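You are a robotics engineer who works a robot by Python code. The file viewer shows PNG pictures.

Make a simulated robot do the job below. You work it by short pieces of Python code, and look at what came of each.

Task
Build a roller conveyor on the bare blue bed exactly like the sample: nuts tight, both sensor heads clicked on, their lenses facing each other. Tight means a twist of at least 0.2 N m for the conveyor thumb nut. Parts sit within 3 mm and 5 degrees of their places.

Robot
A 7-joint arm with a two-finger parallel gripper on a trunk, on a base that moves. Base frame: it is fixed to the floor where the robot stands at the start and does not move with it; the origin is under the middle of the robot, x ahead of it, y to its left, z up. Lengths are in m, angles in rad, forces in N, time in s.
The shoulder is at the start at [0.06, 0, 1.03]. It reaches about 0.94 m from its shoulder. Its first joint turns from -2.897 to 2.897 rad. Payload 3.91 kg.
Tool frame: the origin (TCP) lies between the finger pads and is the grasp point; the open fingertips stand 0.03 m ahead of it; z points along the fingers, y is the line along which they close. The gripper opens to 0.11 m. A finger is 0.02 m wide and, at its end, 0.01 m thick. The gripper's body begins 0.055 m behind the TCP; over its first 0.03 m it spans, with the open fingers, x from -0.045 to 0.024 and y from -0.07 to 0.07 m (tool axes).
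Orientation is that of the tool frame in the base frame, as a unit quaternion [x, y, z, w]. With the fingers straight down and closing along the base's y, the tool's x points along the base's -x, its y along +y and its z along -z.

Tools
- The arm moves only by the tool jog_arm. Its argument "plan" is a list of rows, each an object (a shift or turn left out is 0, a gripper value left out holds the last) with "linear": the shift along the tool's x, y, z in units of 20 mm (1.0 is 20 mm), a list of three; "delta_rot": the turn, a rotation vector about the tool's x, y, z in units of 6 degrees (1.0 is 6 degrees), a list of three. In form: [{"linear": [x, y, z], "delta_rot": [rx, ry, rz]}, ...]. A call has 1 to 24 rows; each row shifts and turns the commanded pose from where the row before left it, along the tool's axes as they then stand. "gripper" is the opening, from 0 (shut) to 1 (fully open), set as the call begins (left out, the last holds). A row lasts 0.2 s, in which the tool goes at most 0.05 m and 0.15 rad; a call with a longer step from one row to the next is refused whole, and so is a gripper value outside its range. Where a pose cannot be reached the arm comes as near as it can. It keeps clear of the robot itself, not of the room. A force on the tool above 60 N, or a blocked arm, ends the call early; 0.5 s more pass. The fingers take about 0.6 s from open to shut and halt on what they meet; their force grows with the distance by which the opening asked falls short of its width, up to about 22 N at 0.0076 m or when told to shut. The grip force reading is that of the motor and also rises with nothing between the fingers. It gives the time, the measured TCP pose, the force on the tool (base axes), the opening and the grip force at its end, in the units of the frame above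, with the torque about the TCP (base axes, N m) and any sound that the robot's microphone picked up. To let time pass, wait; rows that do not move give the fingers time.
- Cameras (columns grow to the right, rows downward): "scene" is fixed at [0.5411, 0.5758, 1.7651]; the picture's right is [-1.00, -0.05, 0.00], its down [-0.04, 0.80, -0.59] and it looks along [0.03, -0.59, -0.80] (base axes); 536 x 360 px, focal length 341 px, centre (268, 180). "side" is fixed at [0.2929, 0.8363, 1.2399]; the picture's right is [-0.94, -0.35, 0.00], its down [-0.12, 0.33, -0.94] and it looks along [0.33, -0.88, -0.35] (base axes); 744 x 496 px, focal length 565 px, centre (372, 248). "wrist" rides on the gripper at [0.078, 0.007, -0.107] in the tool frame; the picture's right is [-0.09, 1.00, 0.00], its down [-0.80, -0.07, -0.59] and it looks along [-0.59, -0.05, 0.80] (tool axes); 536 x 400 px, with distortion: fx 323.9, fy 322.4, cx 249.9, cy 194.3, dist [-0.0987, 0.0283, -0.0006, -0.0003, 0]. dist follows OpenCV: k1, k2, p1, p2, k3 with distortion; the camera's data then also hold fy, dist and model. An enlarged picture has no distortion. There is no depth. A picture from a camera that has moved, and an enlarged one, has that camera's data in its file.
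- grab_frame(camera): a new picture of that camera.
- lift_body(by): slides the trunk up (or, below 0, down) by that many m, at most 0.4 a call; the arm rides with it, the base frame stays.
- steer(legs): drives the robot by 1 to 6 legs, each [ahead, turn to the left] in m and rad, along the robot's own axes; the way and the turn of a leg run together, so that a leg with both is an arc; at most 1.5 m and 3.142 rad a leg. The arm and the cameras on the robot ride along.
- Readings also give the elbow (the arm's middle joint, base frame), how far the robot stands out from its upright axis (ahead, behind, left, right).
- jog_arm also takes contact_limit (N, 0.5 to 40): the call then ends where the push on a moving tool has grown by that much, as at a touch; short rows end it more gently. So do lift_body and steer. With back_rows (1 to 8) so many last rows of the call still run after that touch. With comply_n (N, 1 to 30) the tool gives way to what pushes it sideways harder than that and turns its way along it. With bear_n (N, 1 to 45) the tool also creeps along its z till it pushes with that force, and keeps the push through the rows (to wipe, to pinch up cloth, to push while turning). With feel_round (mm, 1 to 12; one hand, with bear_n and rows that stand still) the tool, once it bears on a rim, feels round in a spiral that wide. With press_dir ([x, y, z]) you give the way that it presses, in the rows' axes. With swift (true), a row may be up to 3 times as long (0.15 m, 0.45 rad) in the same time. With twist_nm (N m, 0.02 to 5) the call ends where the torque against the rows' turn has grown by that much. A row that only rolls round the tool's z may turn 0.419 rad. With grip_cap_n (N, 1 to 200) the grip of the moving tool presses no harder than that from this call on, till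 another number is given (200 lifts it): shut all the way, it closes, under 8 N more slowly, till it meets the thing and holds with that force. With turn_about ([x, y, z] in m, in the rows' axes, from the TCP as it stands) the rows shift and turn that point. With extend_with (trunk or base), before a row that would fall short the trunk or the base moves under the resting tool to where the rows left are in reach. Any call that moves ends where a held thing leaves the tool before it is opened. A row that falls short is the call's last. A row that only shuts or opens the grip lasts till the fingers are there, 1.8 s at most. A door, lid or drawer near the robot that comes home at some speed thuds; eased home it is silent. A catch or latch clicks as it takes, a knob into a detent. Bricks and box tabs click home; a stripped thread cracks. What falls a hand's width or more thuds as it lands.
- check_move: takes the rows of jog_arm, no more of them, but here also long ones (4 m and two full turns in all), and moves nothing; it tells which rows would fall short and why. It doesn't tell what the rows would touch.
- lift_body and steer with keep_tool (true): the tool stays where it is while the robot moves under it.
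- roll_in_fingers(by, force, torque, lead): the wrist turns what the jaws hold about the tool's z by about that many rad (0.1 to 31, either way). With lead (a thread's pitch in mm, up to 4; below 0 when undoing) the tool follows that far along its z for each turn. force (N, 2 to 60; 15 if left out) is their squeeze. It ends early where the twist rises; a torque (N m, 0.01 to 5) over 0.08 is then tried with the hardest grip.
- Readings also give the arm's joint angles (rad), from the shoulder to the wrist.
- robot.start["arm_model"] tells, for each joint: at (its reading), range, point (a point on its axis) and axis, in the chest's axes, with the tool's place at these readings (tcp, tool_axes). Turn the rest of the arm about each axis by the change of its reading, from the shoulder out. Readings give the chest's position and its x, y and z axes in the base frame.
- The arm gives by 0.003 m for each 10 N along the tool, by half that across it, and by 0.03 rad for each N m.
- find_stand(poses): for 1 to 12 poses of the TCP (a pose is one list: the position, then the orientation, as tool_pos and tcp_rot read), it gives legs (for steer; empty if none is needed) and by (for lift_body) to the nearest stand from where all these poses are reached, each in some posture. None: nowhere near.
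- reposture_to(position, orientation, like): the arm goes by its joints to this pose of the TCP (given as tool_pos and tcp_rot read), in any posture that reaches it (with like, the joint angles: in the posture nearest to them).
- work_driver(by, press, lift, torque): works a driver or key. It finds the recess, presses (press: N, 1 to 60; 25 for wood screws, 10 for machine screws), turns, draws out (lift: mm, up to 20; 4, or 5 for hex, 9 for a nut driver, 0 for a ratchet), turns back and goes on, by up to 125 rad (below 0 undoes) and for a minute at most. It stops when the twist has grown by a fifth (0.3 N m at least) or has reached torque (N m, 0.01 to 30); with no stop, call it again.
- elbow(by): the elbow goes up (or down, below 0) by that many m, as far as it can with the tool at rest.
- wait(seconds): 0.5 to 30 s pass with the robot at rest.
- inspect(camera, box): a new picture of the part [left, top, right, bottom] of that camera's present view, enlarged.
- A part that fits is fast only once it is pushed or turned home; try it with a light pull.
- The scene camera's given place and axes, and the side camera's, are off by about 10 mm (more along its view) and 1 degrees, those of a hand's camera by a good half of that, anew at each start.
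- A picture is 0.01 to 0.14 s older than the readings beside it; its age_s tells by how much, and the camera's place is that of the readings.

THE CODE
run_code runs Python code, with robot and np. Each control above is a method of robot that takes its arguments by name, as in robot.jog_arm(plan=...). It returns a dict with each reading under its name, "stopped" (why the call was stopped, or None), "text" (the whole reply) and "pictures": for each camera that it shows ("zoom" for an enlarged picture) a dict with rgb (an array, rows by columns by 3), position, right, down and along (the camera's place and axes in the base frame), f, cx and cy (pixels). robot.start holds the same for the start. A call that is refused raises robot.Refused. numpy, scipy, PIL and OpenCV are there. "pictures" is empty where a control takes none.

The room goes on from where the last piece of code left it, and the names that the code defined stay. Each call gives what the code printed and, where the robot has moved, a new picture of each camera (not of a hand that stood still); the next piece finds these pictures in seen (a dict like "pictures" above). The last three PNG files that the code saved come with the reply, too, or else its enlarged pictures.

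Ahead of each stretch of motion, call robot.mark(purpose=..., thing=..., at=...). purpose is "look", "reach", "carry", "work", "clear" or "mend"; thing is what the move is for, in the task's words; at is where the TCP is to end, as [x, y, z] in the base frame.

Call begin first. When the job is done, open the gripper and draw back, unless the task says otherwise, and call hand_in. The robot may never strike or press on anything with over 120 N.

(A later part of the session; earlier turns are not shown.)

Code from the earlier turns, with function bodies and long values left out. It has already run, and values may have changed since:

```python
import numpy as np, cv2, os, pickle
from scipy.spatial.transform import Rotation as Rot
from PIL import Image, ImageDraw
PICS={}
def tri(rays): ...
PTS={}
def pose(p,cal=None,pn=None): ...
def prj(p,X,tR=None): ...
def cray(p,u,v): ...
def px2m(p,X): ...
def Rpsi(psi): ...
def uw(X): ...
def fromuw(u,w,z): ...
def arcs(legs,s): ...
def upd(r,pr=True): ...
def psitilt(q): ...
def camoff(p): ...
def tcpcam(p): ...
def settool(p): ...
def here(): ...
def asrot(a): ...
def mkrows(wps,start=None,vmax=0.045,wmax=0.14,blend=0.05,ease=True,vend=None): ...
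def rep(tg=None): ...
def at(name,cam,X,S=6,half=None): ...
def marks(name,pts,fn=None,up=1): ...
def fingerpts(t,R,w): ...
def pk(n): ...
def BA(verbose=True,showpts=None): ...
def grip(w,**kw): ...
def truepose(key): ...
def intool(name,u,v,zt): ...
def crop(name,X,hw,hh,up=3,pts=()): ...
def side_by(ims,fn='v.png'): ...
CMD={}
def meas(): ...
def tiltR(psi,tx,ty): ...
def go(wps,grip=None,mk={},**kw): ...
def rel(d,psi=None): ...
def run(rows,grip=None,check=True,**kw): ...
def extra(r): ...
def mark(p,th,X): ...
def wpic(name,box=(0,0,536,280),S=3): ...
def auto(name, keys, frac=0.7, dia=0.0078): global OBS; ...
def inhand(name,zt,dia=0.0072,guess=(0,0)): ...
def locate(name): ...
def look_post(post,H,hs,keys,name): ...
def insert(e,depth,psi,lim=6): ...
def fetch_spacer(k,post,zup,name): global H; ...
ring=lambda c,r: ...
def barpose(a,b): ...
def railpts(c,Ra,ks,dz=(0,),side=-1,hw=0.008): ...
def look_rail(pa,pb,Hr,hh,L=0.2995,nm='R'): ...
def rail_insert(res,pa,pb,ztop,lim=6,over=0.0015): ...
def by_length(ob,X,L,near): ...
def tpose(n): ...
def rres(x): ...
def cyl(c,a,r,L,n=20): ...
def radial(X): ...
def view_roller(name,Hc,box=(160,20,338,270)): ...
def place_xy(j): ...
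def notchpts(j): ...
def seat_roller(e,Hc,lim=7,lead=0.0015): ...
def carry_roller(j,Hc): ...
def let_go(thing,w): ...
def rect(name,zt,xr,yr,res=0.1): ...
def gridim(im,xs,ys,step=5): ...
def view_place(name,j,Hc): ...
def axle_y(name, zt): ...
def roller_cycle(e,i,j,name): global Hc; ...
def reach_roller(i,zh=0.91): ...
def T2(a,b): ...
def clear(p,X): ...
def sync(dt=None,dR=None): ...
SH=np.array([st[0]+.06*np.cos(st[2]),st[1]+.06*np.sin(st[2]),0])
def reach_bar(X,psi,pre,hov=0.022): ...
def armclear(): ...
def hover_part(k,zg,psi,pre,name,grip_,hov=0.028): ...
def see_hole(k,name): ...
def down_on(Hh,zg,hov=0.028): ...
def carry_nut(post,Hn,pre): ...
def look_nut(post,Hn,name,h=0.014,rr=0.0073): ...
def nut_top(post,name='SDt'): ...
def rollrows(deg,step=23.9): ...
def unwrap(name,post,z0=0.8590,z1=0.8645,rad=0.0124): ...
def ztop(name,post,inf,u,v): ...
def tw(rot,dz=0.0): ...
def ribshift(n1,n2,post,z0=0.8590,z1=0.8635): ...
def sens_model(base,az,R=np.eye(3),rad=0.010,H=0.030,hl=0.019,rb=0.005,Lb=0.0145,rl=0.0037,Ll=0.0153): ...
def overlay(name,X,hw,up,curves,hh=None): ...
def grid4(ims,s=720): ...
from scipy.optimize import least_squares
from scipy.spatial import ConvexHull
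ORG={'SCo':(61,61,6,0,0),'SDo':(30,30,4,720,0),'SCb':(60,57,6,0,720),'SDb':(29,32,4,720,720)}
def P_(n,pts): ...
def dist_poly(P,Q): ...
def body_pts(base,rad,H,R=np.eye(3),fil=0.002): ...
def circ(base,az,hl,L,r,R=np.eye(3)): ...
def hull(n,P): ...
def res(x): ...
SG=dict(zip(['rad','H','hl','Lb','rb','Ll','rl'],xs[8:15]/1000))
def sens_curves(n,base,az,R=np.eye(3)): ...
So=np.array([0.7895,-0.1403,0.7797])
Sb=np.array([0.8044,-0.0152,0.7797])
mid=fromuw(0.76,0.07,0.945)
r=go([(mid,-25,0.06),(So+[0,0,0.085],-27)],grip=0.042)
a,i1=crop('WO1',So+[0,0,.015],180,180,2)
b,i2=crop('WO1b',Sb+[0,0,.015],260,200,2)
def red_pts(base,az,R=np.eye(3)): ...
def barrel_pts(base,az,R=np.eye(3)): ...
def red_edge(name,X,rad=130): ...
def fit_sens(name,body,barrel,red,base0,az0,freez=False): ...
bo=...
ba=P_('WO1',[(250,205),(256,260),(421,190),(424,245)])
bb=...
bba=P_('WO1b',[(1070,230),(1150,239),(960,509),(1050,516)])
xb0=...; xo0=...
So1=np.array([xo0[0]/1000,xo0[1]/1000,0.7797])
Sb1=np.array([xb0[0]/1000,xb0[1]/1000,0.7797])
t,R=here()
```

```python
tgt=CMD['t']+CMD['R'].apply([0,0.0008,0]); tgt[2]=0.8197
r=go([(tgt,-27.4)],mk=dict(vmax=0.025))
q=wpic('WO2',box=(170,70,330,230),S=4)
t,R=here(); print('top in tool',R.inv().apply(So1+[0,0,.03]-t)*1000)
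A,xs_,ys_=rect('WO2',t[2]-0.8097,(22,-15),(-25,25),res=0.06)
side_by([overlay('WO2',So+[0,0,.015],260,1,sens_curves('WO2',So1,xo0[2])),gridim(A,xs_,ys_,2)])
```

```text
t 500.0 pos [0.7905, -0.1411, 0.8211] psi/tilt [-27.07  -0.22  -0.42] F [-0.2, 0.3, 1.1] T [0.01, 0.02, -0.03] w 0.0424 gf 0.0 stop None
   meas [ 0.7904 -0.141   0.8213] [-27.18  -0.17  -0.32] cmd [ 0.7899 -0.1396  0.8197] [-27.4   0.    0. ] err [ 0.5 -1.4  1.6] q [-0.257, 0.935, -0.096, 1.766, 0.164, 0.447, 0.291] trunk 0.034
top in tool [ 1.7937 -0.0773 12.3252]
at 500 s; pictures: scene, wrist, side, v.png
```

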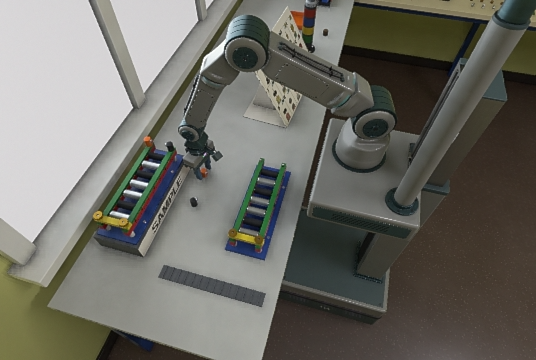

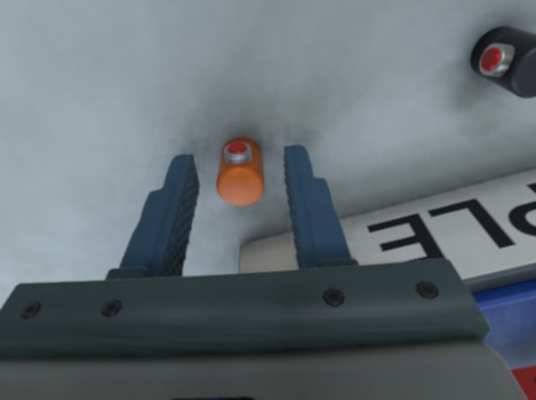

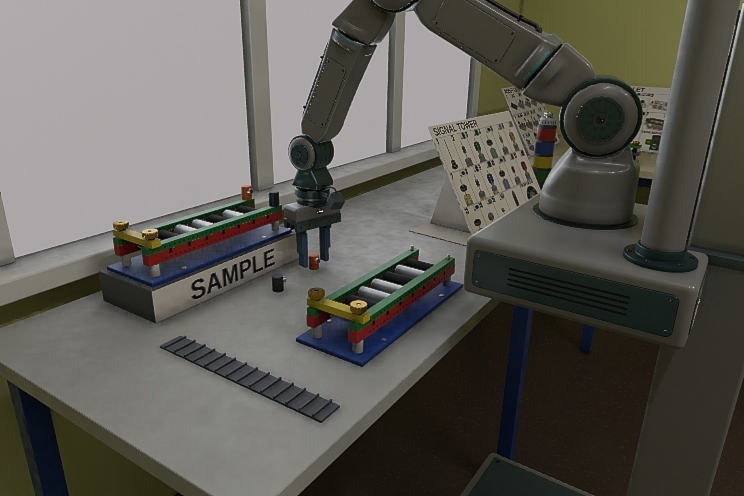

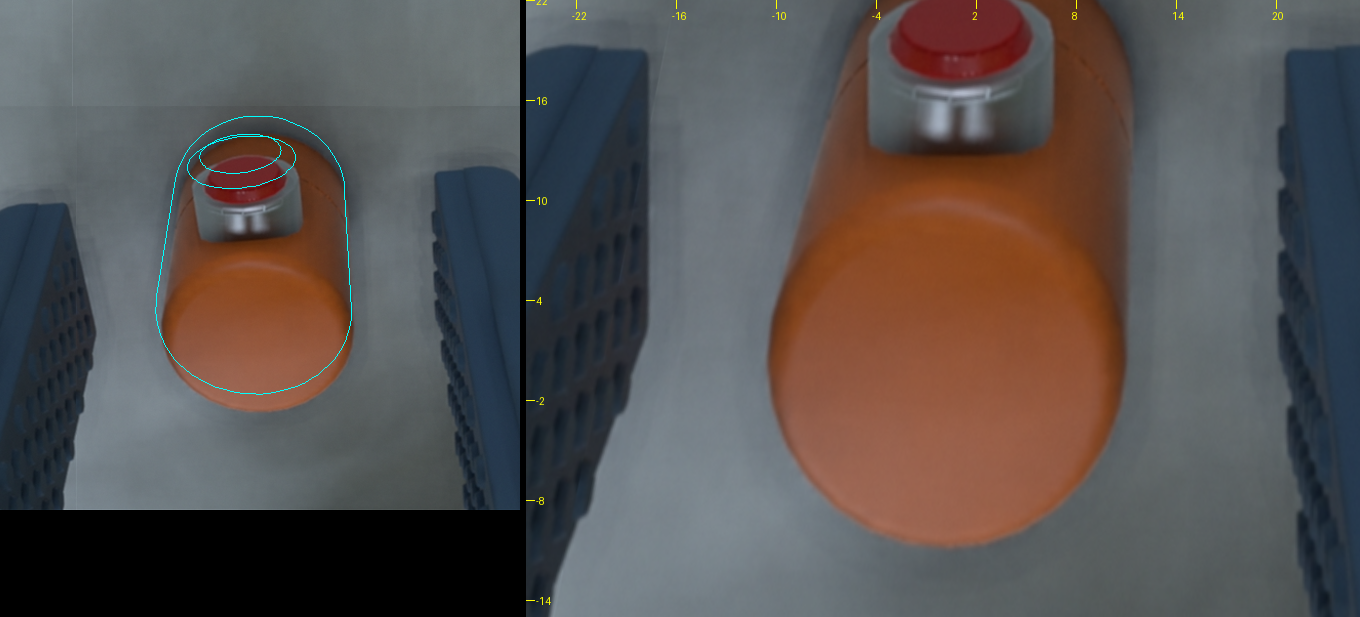

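```python
r=grip(0.0)
if 0.017<r['gripper_width']<0.024:
    mark('carry','orange sensor head',PTS['Dt']+[0,0,0.030])
    r=go([(CMD['t']+[0,0,0.05],-27.4,0.03),(fromuw(0.76,-0.01,0.925),-13.0)])
    q=wpic('WO3',box=(170,70,330,230),S=4)
    at('SDo3','side',CMD['t']-[0,0,.025],half=(30,25))
    side_by([Image.fromarray(PICS['WO3']['rgb']),Image.fromarray(PICS['SDo3']['rgb'])])
print(uw(PTS['Dt']),uw(PTS['Ct']),uw(CMD['t']))
```

```text
t 500.6 pos [0.7906, -0.141, 0.821] psi/tilt [-27.07  -0.22  -0.42] F [1.0, 0.1, 0.7] T [-0.03, 0.01, 0.0] w 0.0207 gf 21.7 stop None
   >> mean force: [0.18, 0.23, 0.31]
t 502.3 pos [0.7367, -0.179, 0.9276] psi/tilt [-13.21   0.32  -0.27] F [-0.3, 0.0, -0.3] T [0.0, 0.02, 0.0] w 0.0207 gf 21.3 stop None
   meas [ 0.7366 -0.1799  0.9271] [-13.29   0.26  -0.32] cmd [ 0.7386 -0.1794  0.925 ] [-13.   0.   0.] err [-1.9 -0.5  2.1] q [-0.138, 0.628, -0.058, 1.99, 0.056, 0.52, 0.04] trunk 0.034
[ 0.6076 -0.0306  0.8506] [ 0.5278 -0.0306  0.8506] [ 0.76  -0.01   0.925]
at 502 s; pictures: scene, wrist, side, v.png
```

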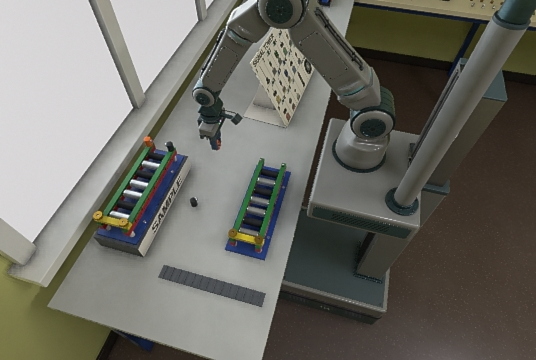

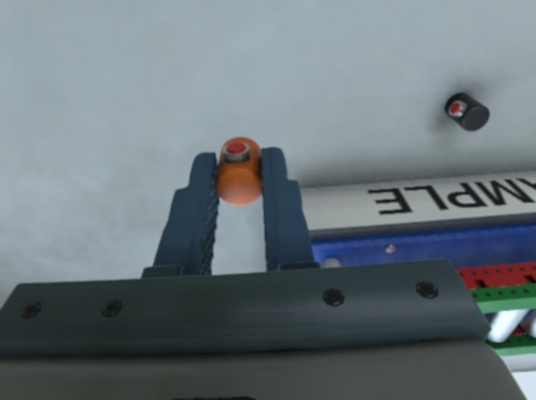

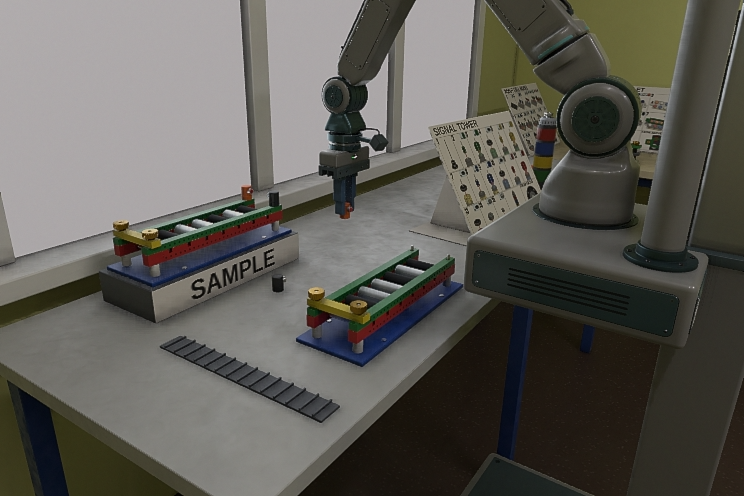

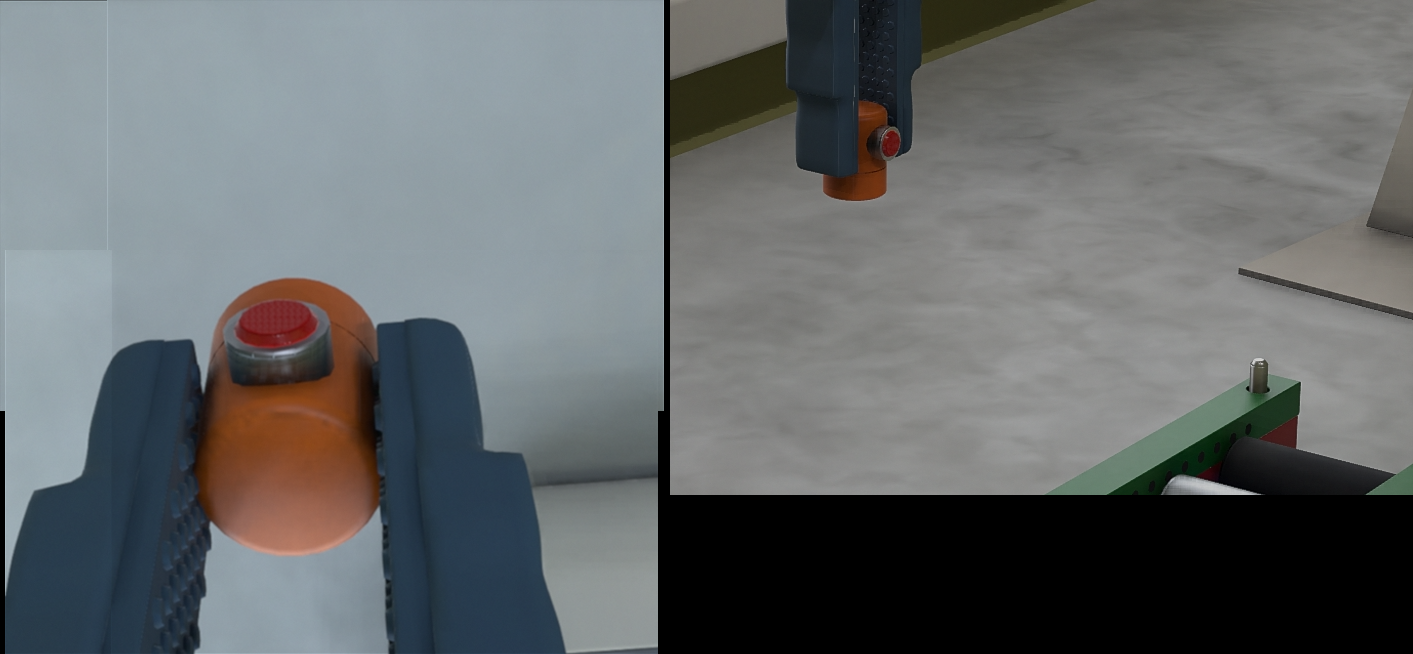

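```python
def fit_inhand(name,body,barrel,H0,az0=0.0,freez=False,red=True):
    # H0: base of the sensor in tool coords; az: lens angle about tool z from tool x
    p=PICS[name]; Rt=Rot.from_quat(p['tcp_rot']); t=p['tool_pos']; Rm=(Rt*Rot.from_euler('x',180,degrees=True)).as_matrix()
    B=lambda x: t+Rt.apply([x[0]/1000,x[1]/1000,x[3]/1000 if freez else H0[2]])
    re=red_edge(name,circ(B([H0[0]*1000,H0[1]*1000,0,H0[2]*1000]),-az0,0.02,0.016,0,Rm)[0]) if red else None
    def f(x):
        b=B(x); o=[dist_poly(body,hull(name,body_pts(b,SG['rad'],SG['H'],Rm)))]
        if barrel is not None: o.append(dist_poly(barrel,hull(name,barrel_pts(b,-x[2],Rm))))
        if re is not None: o.append(dist_poly(re,hull(name,red_pts(b,-x[2],Rm))))
        return np.concatenate(o)
    s=least_squares(f,[H0[0]*1000,H0[1]*1000,az0]+([H0[2]*1000] if freez else []),loss='soft_l1',f_scale=1.0); print(name,s.x.round(2),'rms',np.sqrt(np.mean(s.fun**2)).round(2))
    return s.x,sens_curves(name,B(s.x),-s.x[2],Rm)
bo=np.array([(294,278),(240,294),(212,340),(203,420),(198,470),(225,528),(292,556),(355,530),(372,315),(345,290)])+0.5; ba=np.array([(226,345),(230,375),(331,335),(333,365)])+0.5
x,cv=fit_inhand('WO3',bo,ba,np.array([0,0,0.0420]),freez=True)
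x2,cv2_=fit_inhand('WO3',bo,ba,np.array([0,0,0.0420]))
a=overlay('WO3',here()[0]-[0,0,.025],200,2,cv)
r=upd(robot.steer(legs=[[-0.13,0.0]])); extra(r); sync()
SH=np.array(SH); print(SH,r['chest position'],r['robot x, y, heading'],uw(meas()[0]))
q=wpic('WO4',box=(170,40,330,230),S=4)
b,_=crop('WO4',here()[0]-[0,0,.045],250,300,1,[PTS['Dt']])
side_by([a,b])
```

```text
WO3 [-0.52  0.22 -1.74 41.89] rms 2.03
WO3 [-0.58  0.21 -1.73] rms 2.01
t 503.8 pos [0.6076, -0.1491, 0.9288] psi/tilt [-13.55   0.3   -0.38] F [-0.3, 0.4, -0.2] T [0.02, 0.0, 0.04] w 0.0207 gf 22.2 stop None
sync [ 0.6072 -0.1498  0.9277] [-13.5    0.24  -0.38]
[ 0.2805 -0.1107  0.    ] [0.0901, -0.0679, 1.13] [0.0894, -0.0711, -0.231] [ 0.6253 -0.0105  0.9277]
at 504 s; pictures: scene, wrist, side, v.png
```

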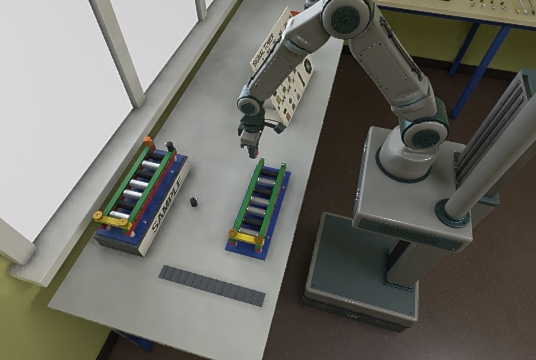

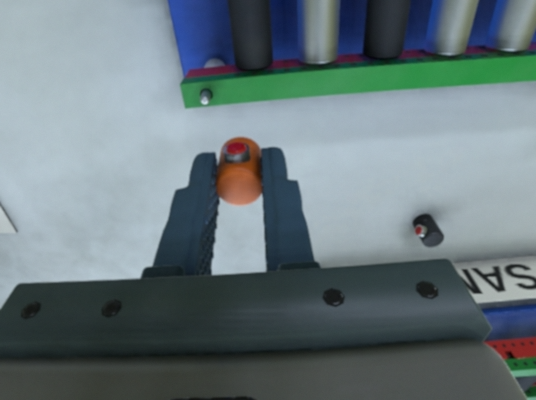

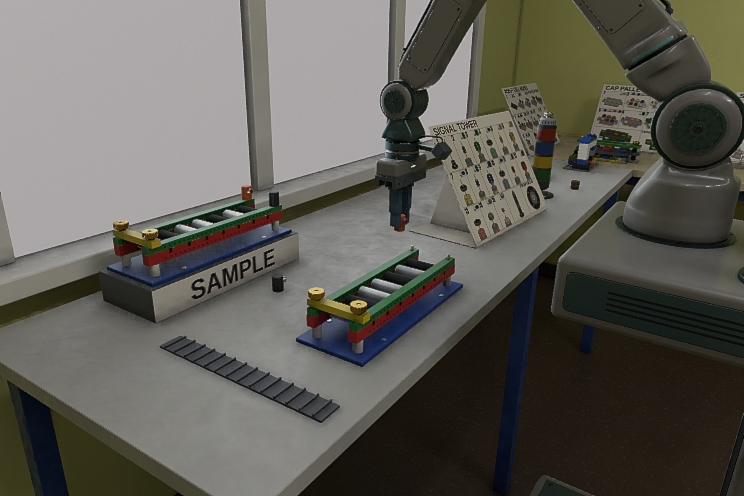

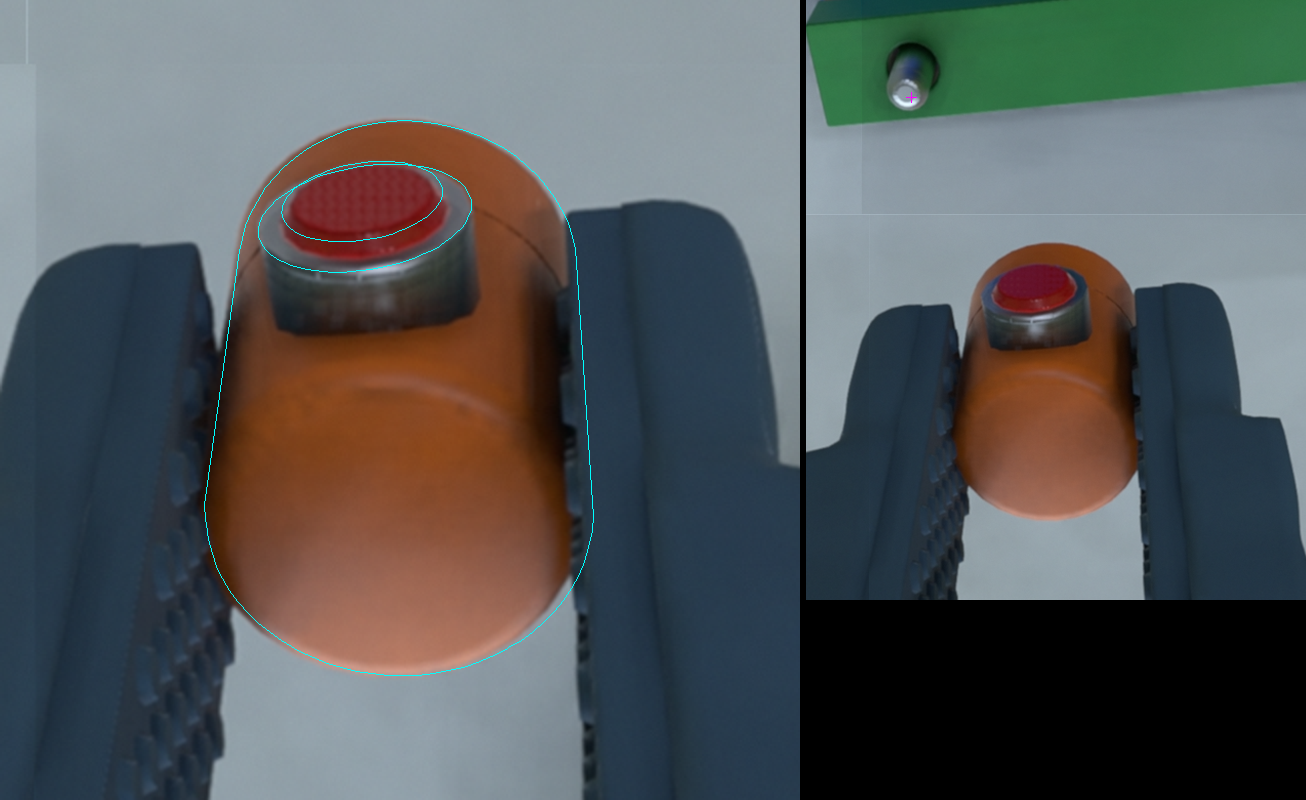

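```python
SH=np.array([0.1530,-0.0766,0.])
x3,cv=fit_inhand('WO3',bo,None,np.array([0,0,0.0420]))
Ho=np.array([-0.00055,0.0002,0.042]); psiD=-13.9
tgt=PTS['Dt']+[0,0,0.005]-Rpsi(psiD).apply(Ho)
r=go([(tgt+[0,0,0.012],psiD,0.01),(tgt,psiD)],mk=dict(vmax=0.02))
def look_sens(post,H,azt,name):
    q=wpic(name,box=(183,70,317,220),S=4); t,R=meas(); bot=t+R.apply(H); print('post - part (u,w,z) mm',(uw(PTS[post]-bot)*1000).round(2))
    Rm=(R*Rot.from_euler('x',180,degrees=True)).as_matrix(); P=PTS[post]
    at(name+'s','side',P+[0,0,.012],half=(30,25)); at(name+'c','scene',P+[0,0,.012],half=(20,20))
    postc=[np.array([P+[0,0,-0.011],P+[0,0,0.006]])]
    a=overlay(name+'s',P+[0,0,.012],90,4,sens_curves(name+'s',bot,-azt,Rm)+postc); b=overlay(name+'c',P+[0,0,.012],60,6,sens_curves(name+'c',bot,-azt,Rm)+postc)
    print('mm/px side',px2m(name+'s',bot)*1000/4,'scene',px2m(name+'c',bot)*1000/6)
    th,Rh=here(); gz=th[2]-(P[2]-0.0105)
    A,xs,ys=rect(name,gz,(18,-6),(-15,15),res=0.045); B,xb,yb=rect(name,H[2],(18,-6),(-15,15),res=0.045)
    grid4([a,b,gridim(A,xs,ys,2),gridim(B,xb,yb,2)]); return bot
bot=look_sens('Dt',Ho,-1.0,'WO5')
```

```text
WO3 [-0.58  0.26 -1.79] rms 2.08
t 505.2 pos [0.5856, -0.1667, 0.8976] psi/tilt [-13.9    0.17  -0.48] F [0.6, 0.0, 0.1] T [-0.03, 0.01, 0.02] w 0.0207 gf 22.3 stop None
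   meas [ 0.5857 -0.1671  0.8974] [-13.91   0.19  -0.37] cmd [ 0.5848 -0.1656  0.8976] [-13.9   0.    0. ] err [ 0.9 -1.5 -0.2] q [-0.089, 0.667, -0.049, 2.053, 0.061, 0.419, 0.002] trunk 0.034
post - part (u,w,z) mm [-1.4   1.5  -4.83]
mm/px side 0.0823731384748336 scene 0.09619165616445408
at 505 s; pictures: scene, wrist, side, v.png
```

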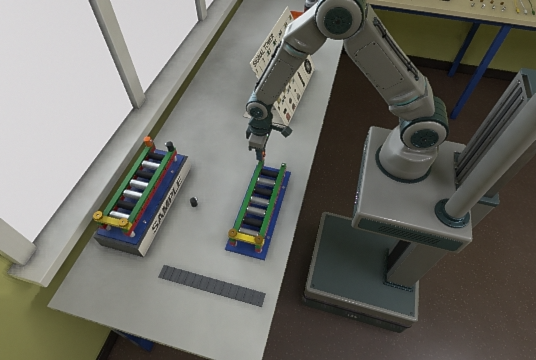

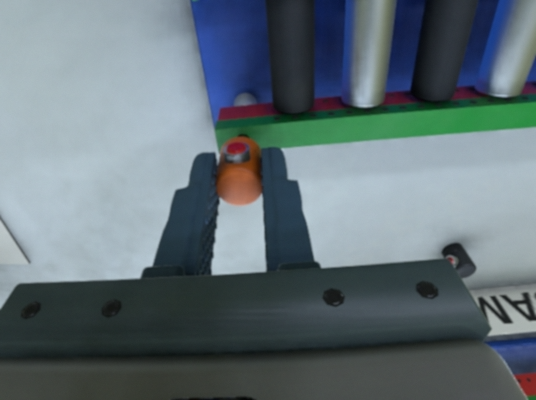

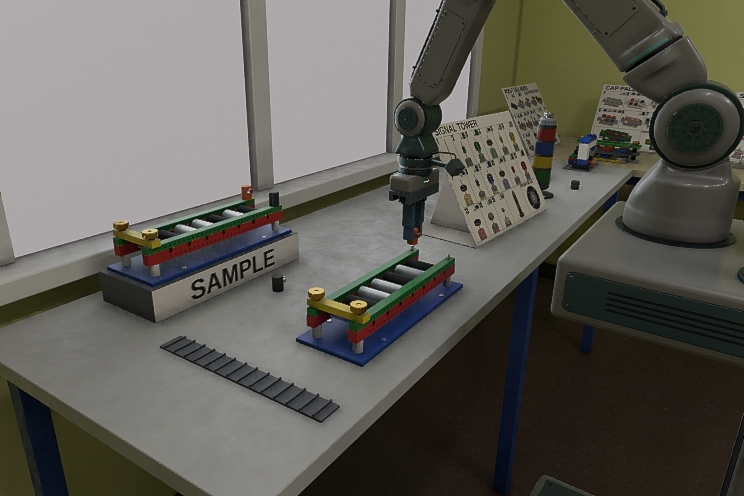

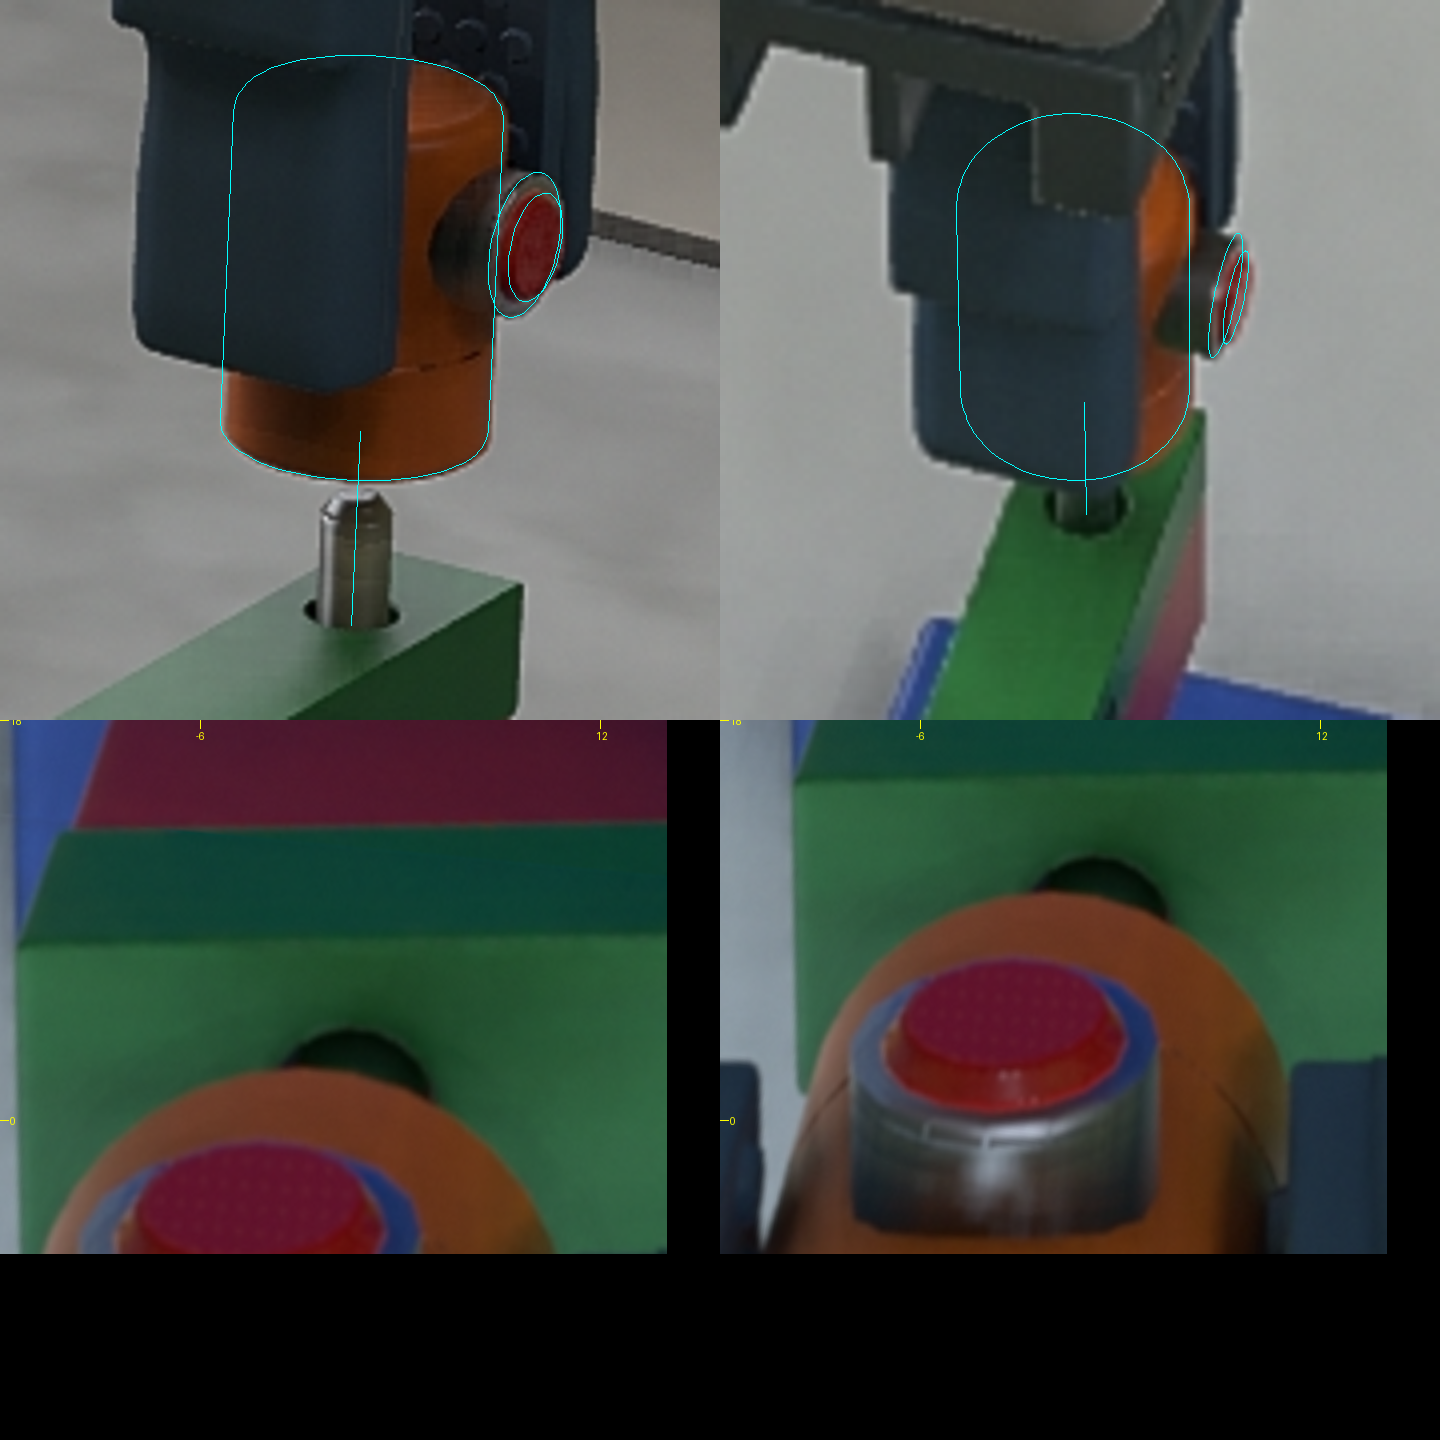

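```python
c=fromuw(-0.0003,0.0004,0)
t0=CMD['t'].copy()
r=go([(t0+c+[0,0,-0.003],psiD,0.001),(t0+c+[0,0,-0.0165],psiD)],mk=dict(vmax=0.003),contact_limit=6)
bot=look_sens('Dt',Ho,-1.0,'WO6')
```

```text
t 507.4 pos [0.5836, -0.1653, 0.8826] psi/tilt [-13.9    0.17  -0.48] F [-0.2, -1.2, 0.3] T [0.0, 0.0, -0.03] w 0.0207 gf 22.3 stop stopped in row 8: the force on the tool changed by as much as was asked; the commanded pose now lies on the row's line, as far along as the tool got
   >> heard: snap
   meas [ 0.5842 -0.1651  0.8827] [-14.01   0.16  -0.38] cmd [ 0.5846 -0.1651  0.8827] [-13.9   0.    0. ] err [-0.4 -0.   0. ] q [-0.089, 0.7, -0.045, 2.051, 0.063, 0.387, 0.003] trunk 0.034
post - part (u,w,z) mm [ 0.55 -0.05  9.89]
mm/px side 0.08259226512750069 scene 0.09706658977023615
at 507 s; pictures: scene, wrist, side, v.png
```

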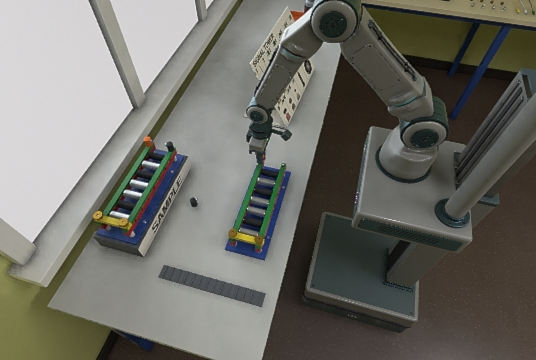

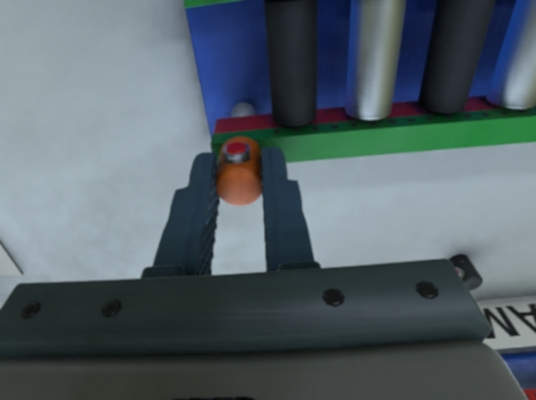

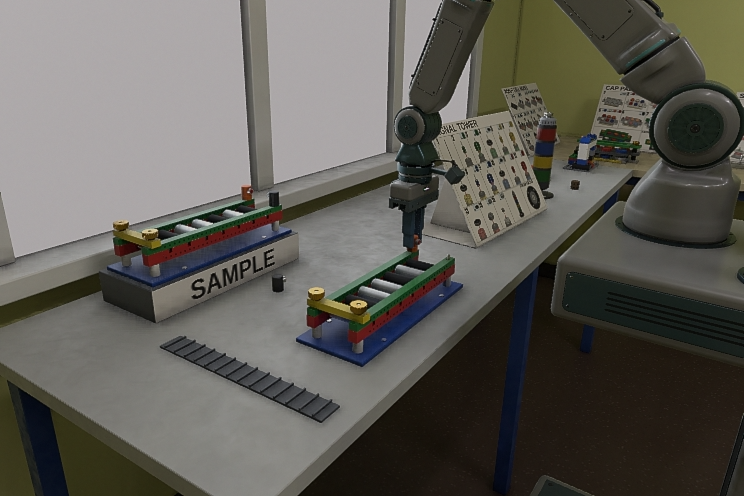

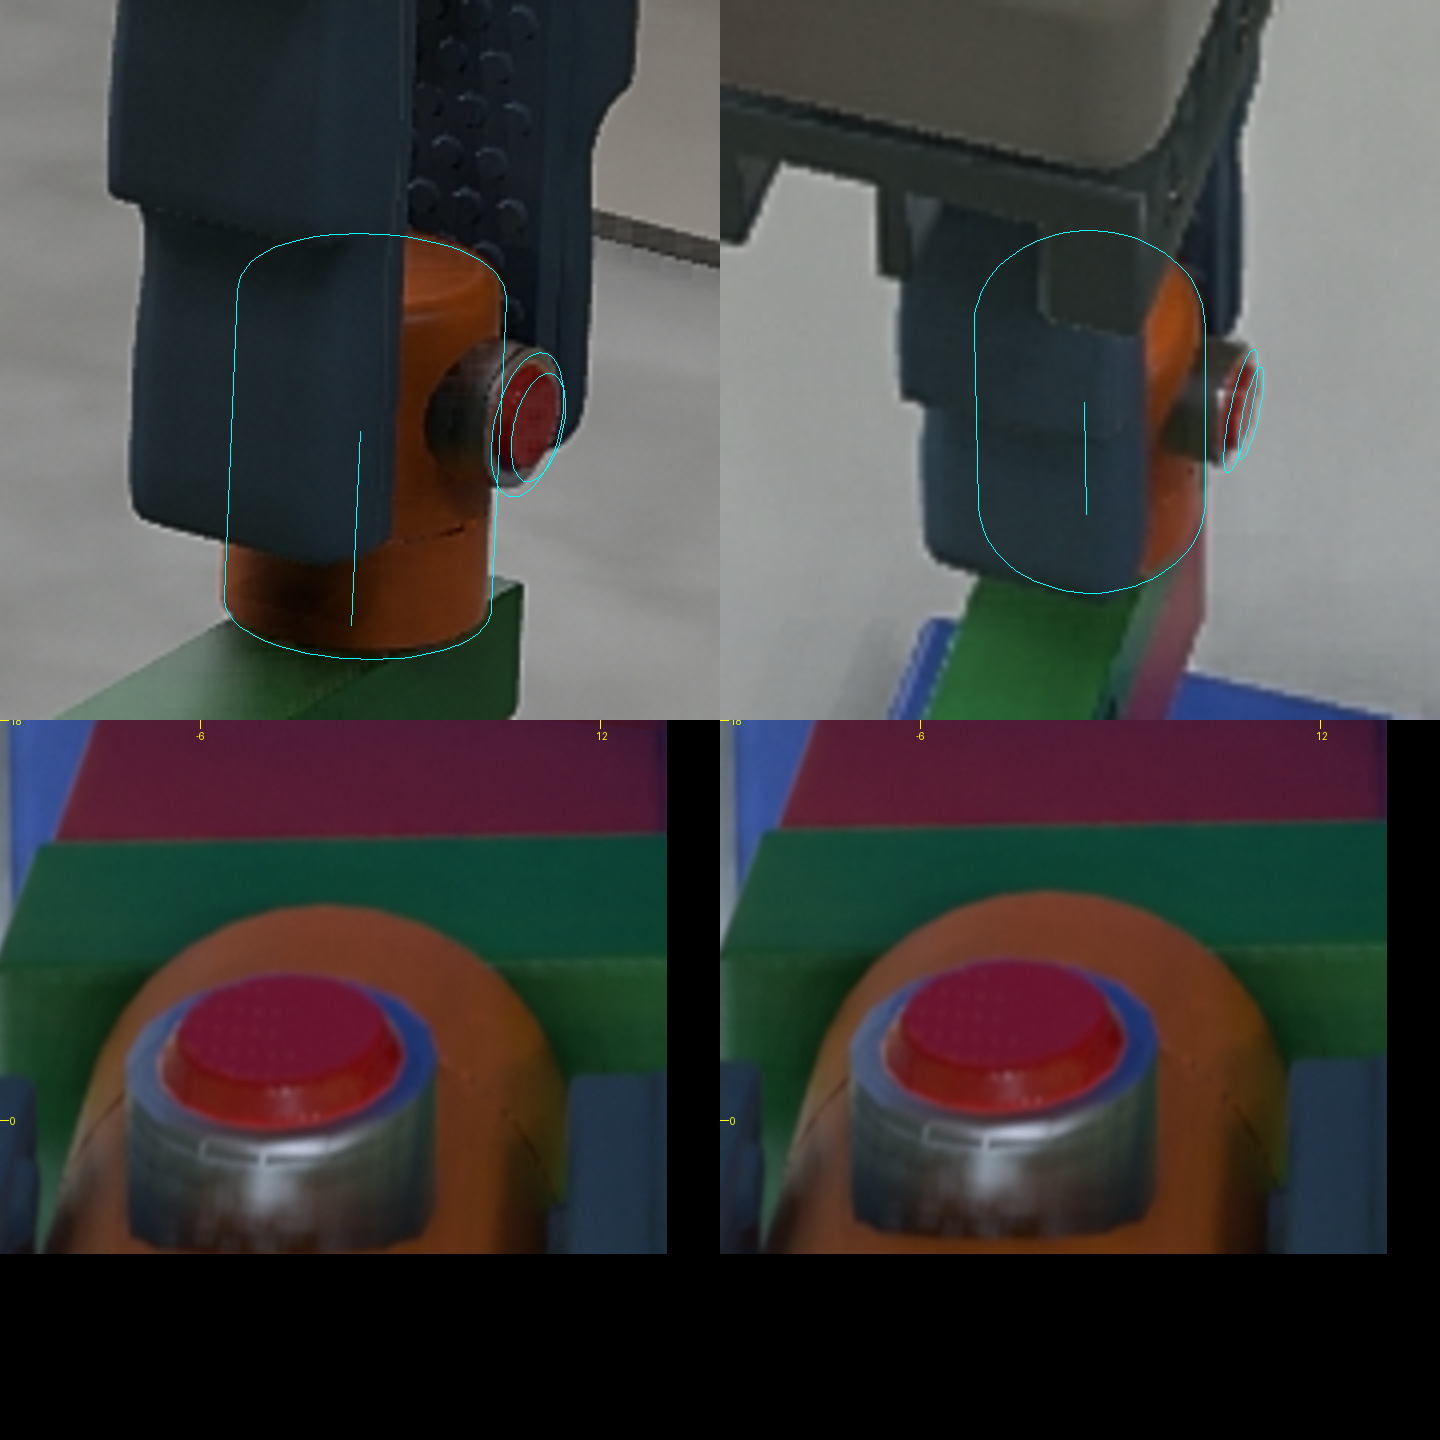

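```python
mark('work','orange sensor head',CMD['t'])
dn=lambda d:{'linear':[0,0,d/0.02],'delta_rot':[0,0,0]}
r=run([dn(0.001)]*4,contact_limit=6)
r=run([dn(-0.0012),dn(-0.0008)]+[dn(-0.0005)]*1)
def zoomD(name,post):
    for cam in ('side','scene'): seen[cam]=robot.grab_frame(camera=cam)['pictures'][cam]
    at(name,'side',PTS[post]+[0,0,.012],half=(30,25)); return crop(name,PTS[post]+[0,0,.003],70,70,5)[0]
a=crop('WO6s',PTS['Dt']+[0,0,.003],70,70,5)[0]; side_by([a,zoomD('SD7','Dt')])
```

```text
t 508.6 pos [0.5836, -0.1653, 0.8826] psi/tilt [-13.9    0.17  -0.48] F [-0.5, -0.1, 1.1] T [0.0, 0.03, 0.04] w 0.0204 gf 22.2 stop stopped in row 3: the force on the tool changed by as much as was asked; the commanded pose now lies on the row's line, as far along as the tool got
   meas [ 0.5842 -0.1651  0.8827] [-14.01   0.16  -0.38] cmd [ 0.5846 -0.1651  0.8827] [-13.9   0.    0. ] err [-0.4 -0.   0. ] q [-0.089, 0.7, -0.045, 2.051, 0.063, 0.387, 0.003] trunk 0.034
t 509.2 pos [0.5836, -0.1653, 0.8826] psi/tilt [-13.9    0.17  -0.48] F [-0.4, -0.4, -5.9] T [0.0, 0.04, -0.03] w 0.0204 gf 22.9 stop None
   meas [ 0.5842 -0.1651  0.8827] [-14.     0.15  -0.39] cmd [ 0.5846 -0.1651  0.8852] [-13.9   0.    0. ] err [-0.4 -0.  -2.5] q [-0.089, 0.698, -0.045, 2.053, 0.063, 0.387, 0.003] trunk 0.034
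at 509 s; pictures: scene, wrist, side, v.png
```

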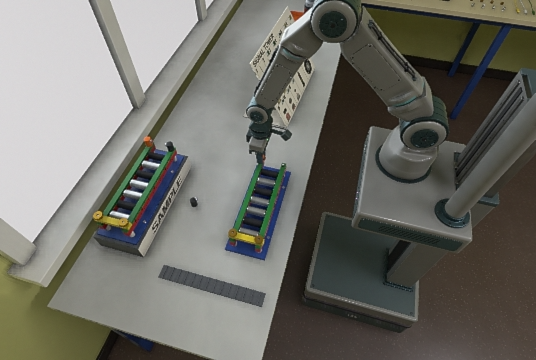

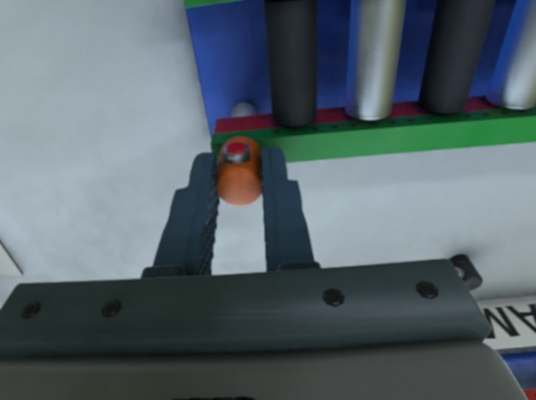

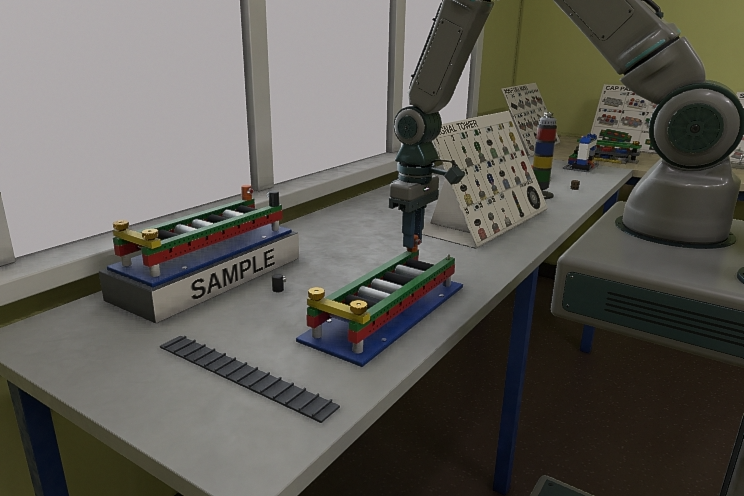

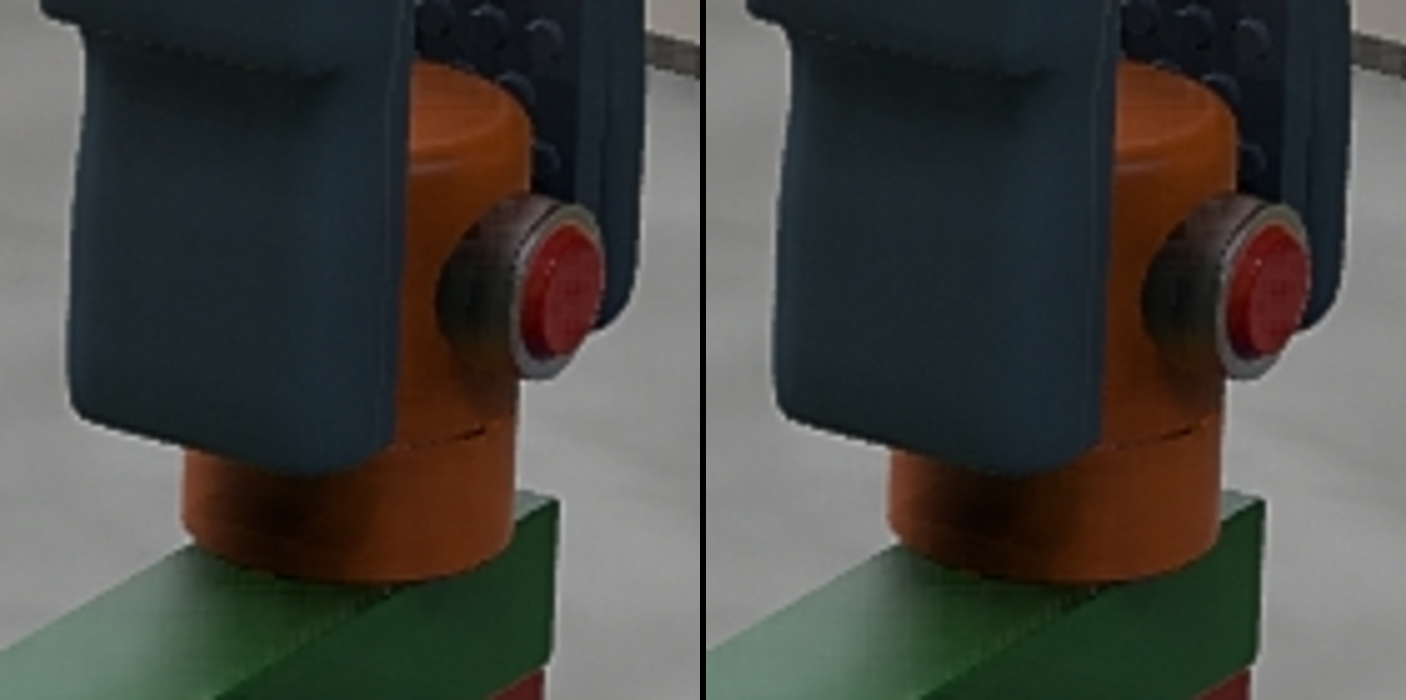

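```python
q=wpic('WO7',box=(195,120,285,215),S=6)
p=PICS['WO7']; Rt=Rot.from_quat(p['tcp_rot']); print('cam in tool',Rt.inv().apply(pose(p)[0]-p['tool_pos'])*1000)
A,xs_,ys_=rect('WO7',0.022,(22,-14),(-14,14),res=0.04); B,xb_,yb_=rect('WO7',0.014,(22,-14),(-14,14),res=0.04)
def drawm(A,xs,ys,segs):
    im=Image.fromarray(A); d=ImageDraw.Draw(im); res=ys[1]-ys[0]
    for s in segs: d.line([((y-ys[0])/res,(xs[0]-x)/res) for x,y in s],fill=(0,255,255))
    return im
th=np.linspace(0,2*np.pi,73); cx,cy=-0.55,0.2
def lensl(az):
    a=np.radians(az); d=np.array([np.cos(a),np.sin(a)]); s=np.array([-d[1],d[0]]); c=np.array([cx,cy])
    return [[c+d*9+s*6,c+d*15+s*6,c+d*15-s*6,c+d*9-s*6],[c+d*15+s*4.5,c+d*16+s*4.5,c+d*16-s*4.5,c+d*15-s*4.5]]
side_by([drawm(A,xs_,ys_,lensl(-1.0)),drawm(B,xb_,yb_,[list(zip(cx+11*np.cos(th),cy+11*np.sin(th)))])])
```

```text
cam in tool [  84.2499   12.1682 -105.7192]
at 509 s; pictures: v.png
```

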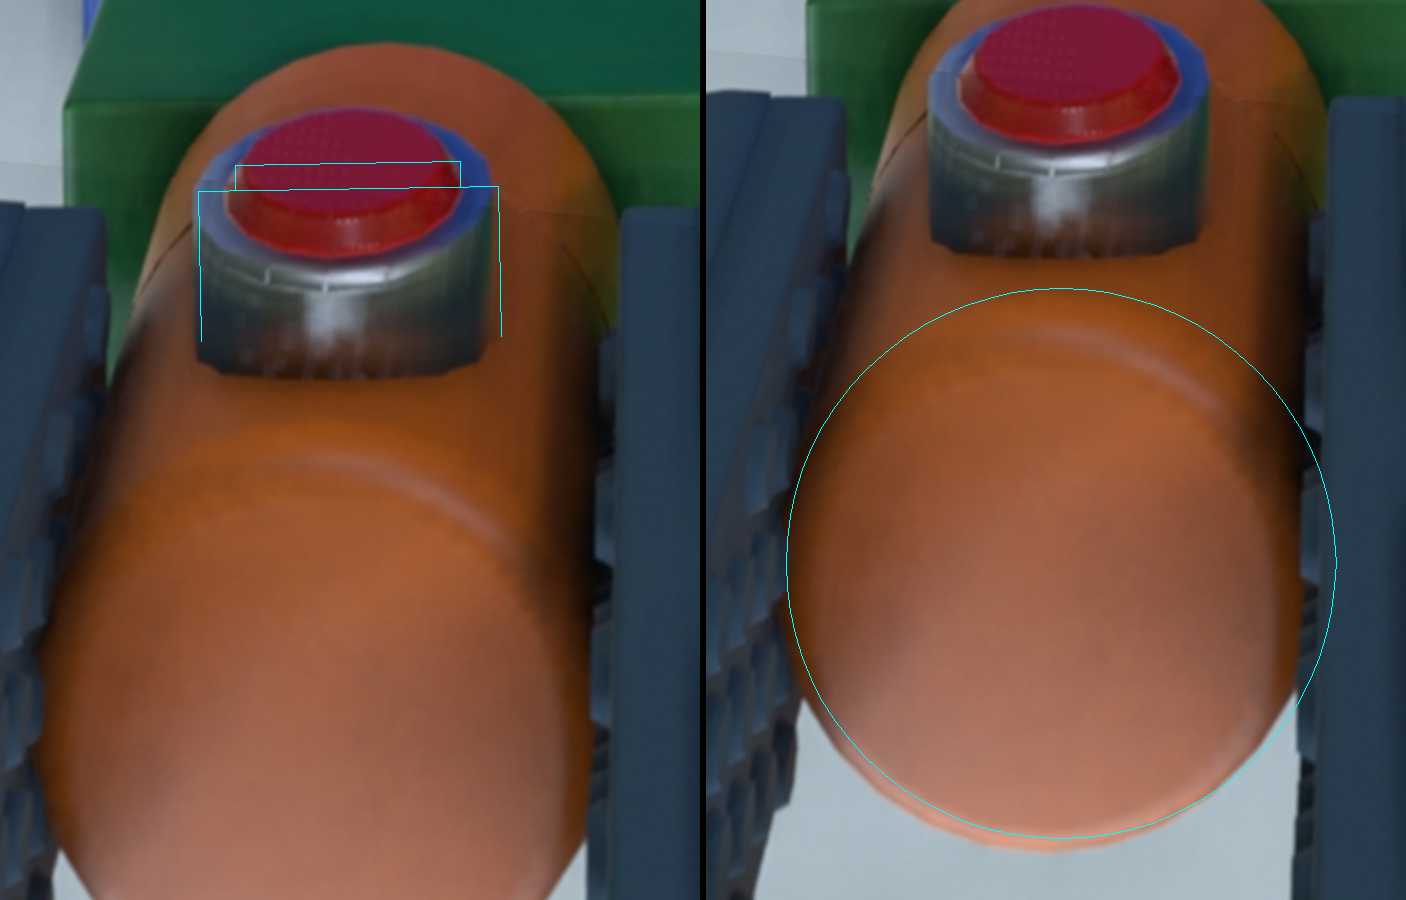

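```python
Xsb,e=tri([cray('SMs',252,120),cray('SMc',206,92)]); Xso,e2=tri([cray('SMs',86,85),cray('SMc',74,62)])
print('sample black top',uw(Xsb),e,'orange',uw(Xso),e2)
Xpl,e=tri([cray('SMs',357,348),cray('SMc',296,170)]); print('plate corner',uw(Xpl),e)
Sb2=np.array([0.8038,-0.0152,0.7797]); psiB=51.8
w1=[(CMD['t']+[0,0,0.05],psiD,0.03),(fromuw(0.76,0.13,0.92),45,0.05),(Sb2+[0,0,0.085],psiB)]
rows,path=mkrows(w1,start=(CMD['t'],CMD['R'])); print(len(rows),robot.check_move(plan=rows)['text'])
print(np.array([uw(p) for p in path]).round(3))
psiC=167.05
rows,path=mkrows([(Sb2+[0,0,0.04],psiB),(Sb2+[0,0,0.15],psiB+20),(PTS['Ct']+[0,0,0.08],psiC),(PTS['Ct']+[0,0,0.03],psiC)],start=(CMD['t'],CMD['R']),vmax=0.1,wmax=0.4); print(len(rows),robot.check_move(plan=rows)['text'])
```

```text
sample black top [0.8981 0.0473 0.9307] [np.float64(0.00019028361049253152), np.float64(0.00019028361049258533)] orange [0.978  0.047  0.9307] [np.float64(0.00022344642046957493), np.float64(0.00022344642046938812)]
plate corner [0.8731 0.0246 0.846 ] [np.float64(0.0002892264319945636), np.float64(0.0002892264319946263)]
13 every row is in reach
[[ 0.607 -0.03   0.904]
 [ 0.616 -0.021  0.932]
 [ 0.628 -0.008  0.933]
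 [ 0.647  0.012  0.931]
 [ 0.667  0.032  0.929]
 [ 0.686  0.053  0.927]
 [ 0.706  0.073  0.925]
 [ 0.725  0.094  0.923]
 [ 0.741  0.11   0.92 ]
 [ 0.756  0.127  0.913]
 [ 0.774  0.148  0.891]
 [ 0.783  0.159  0.873]
 [ 0.787  0.165  0.865]]
11 every row is in reach
at 509 s; pictures: scene, wrist, side
```

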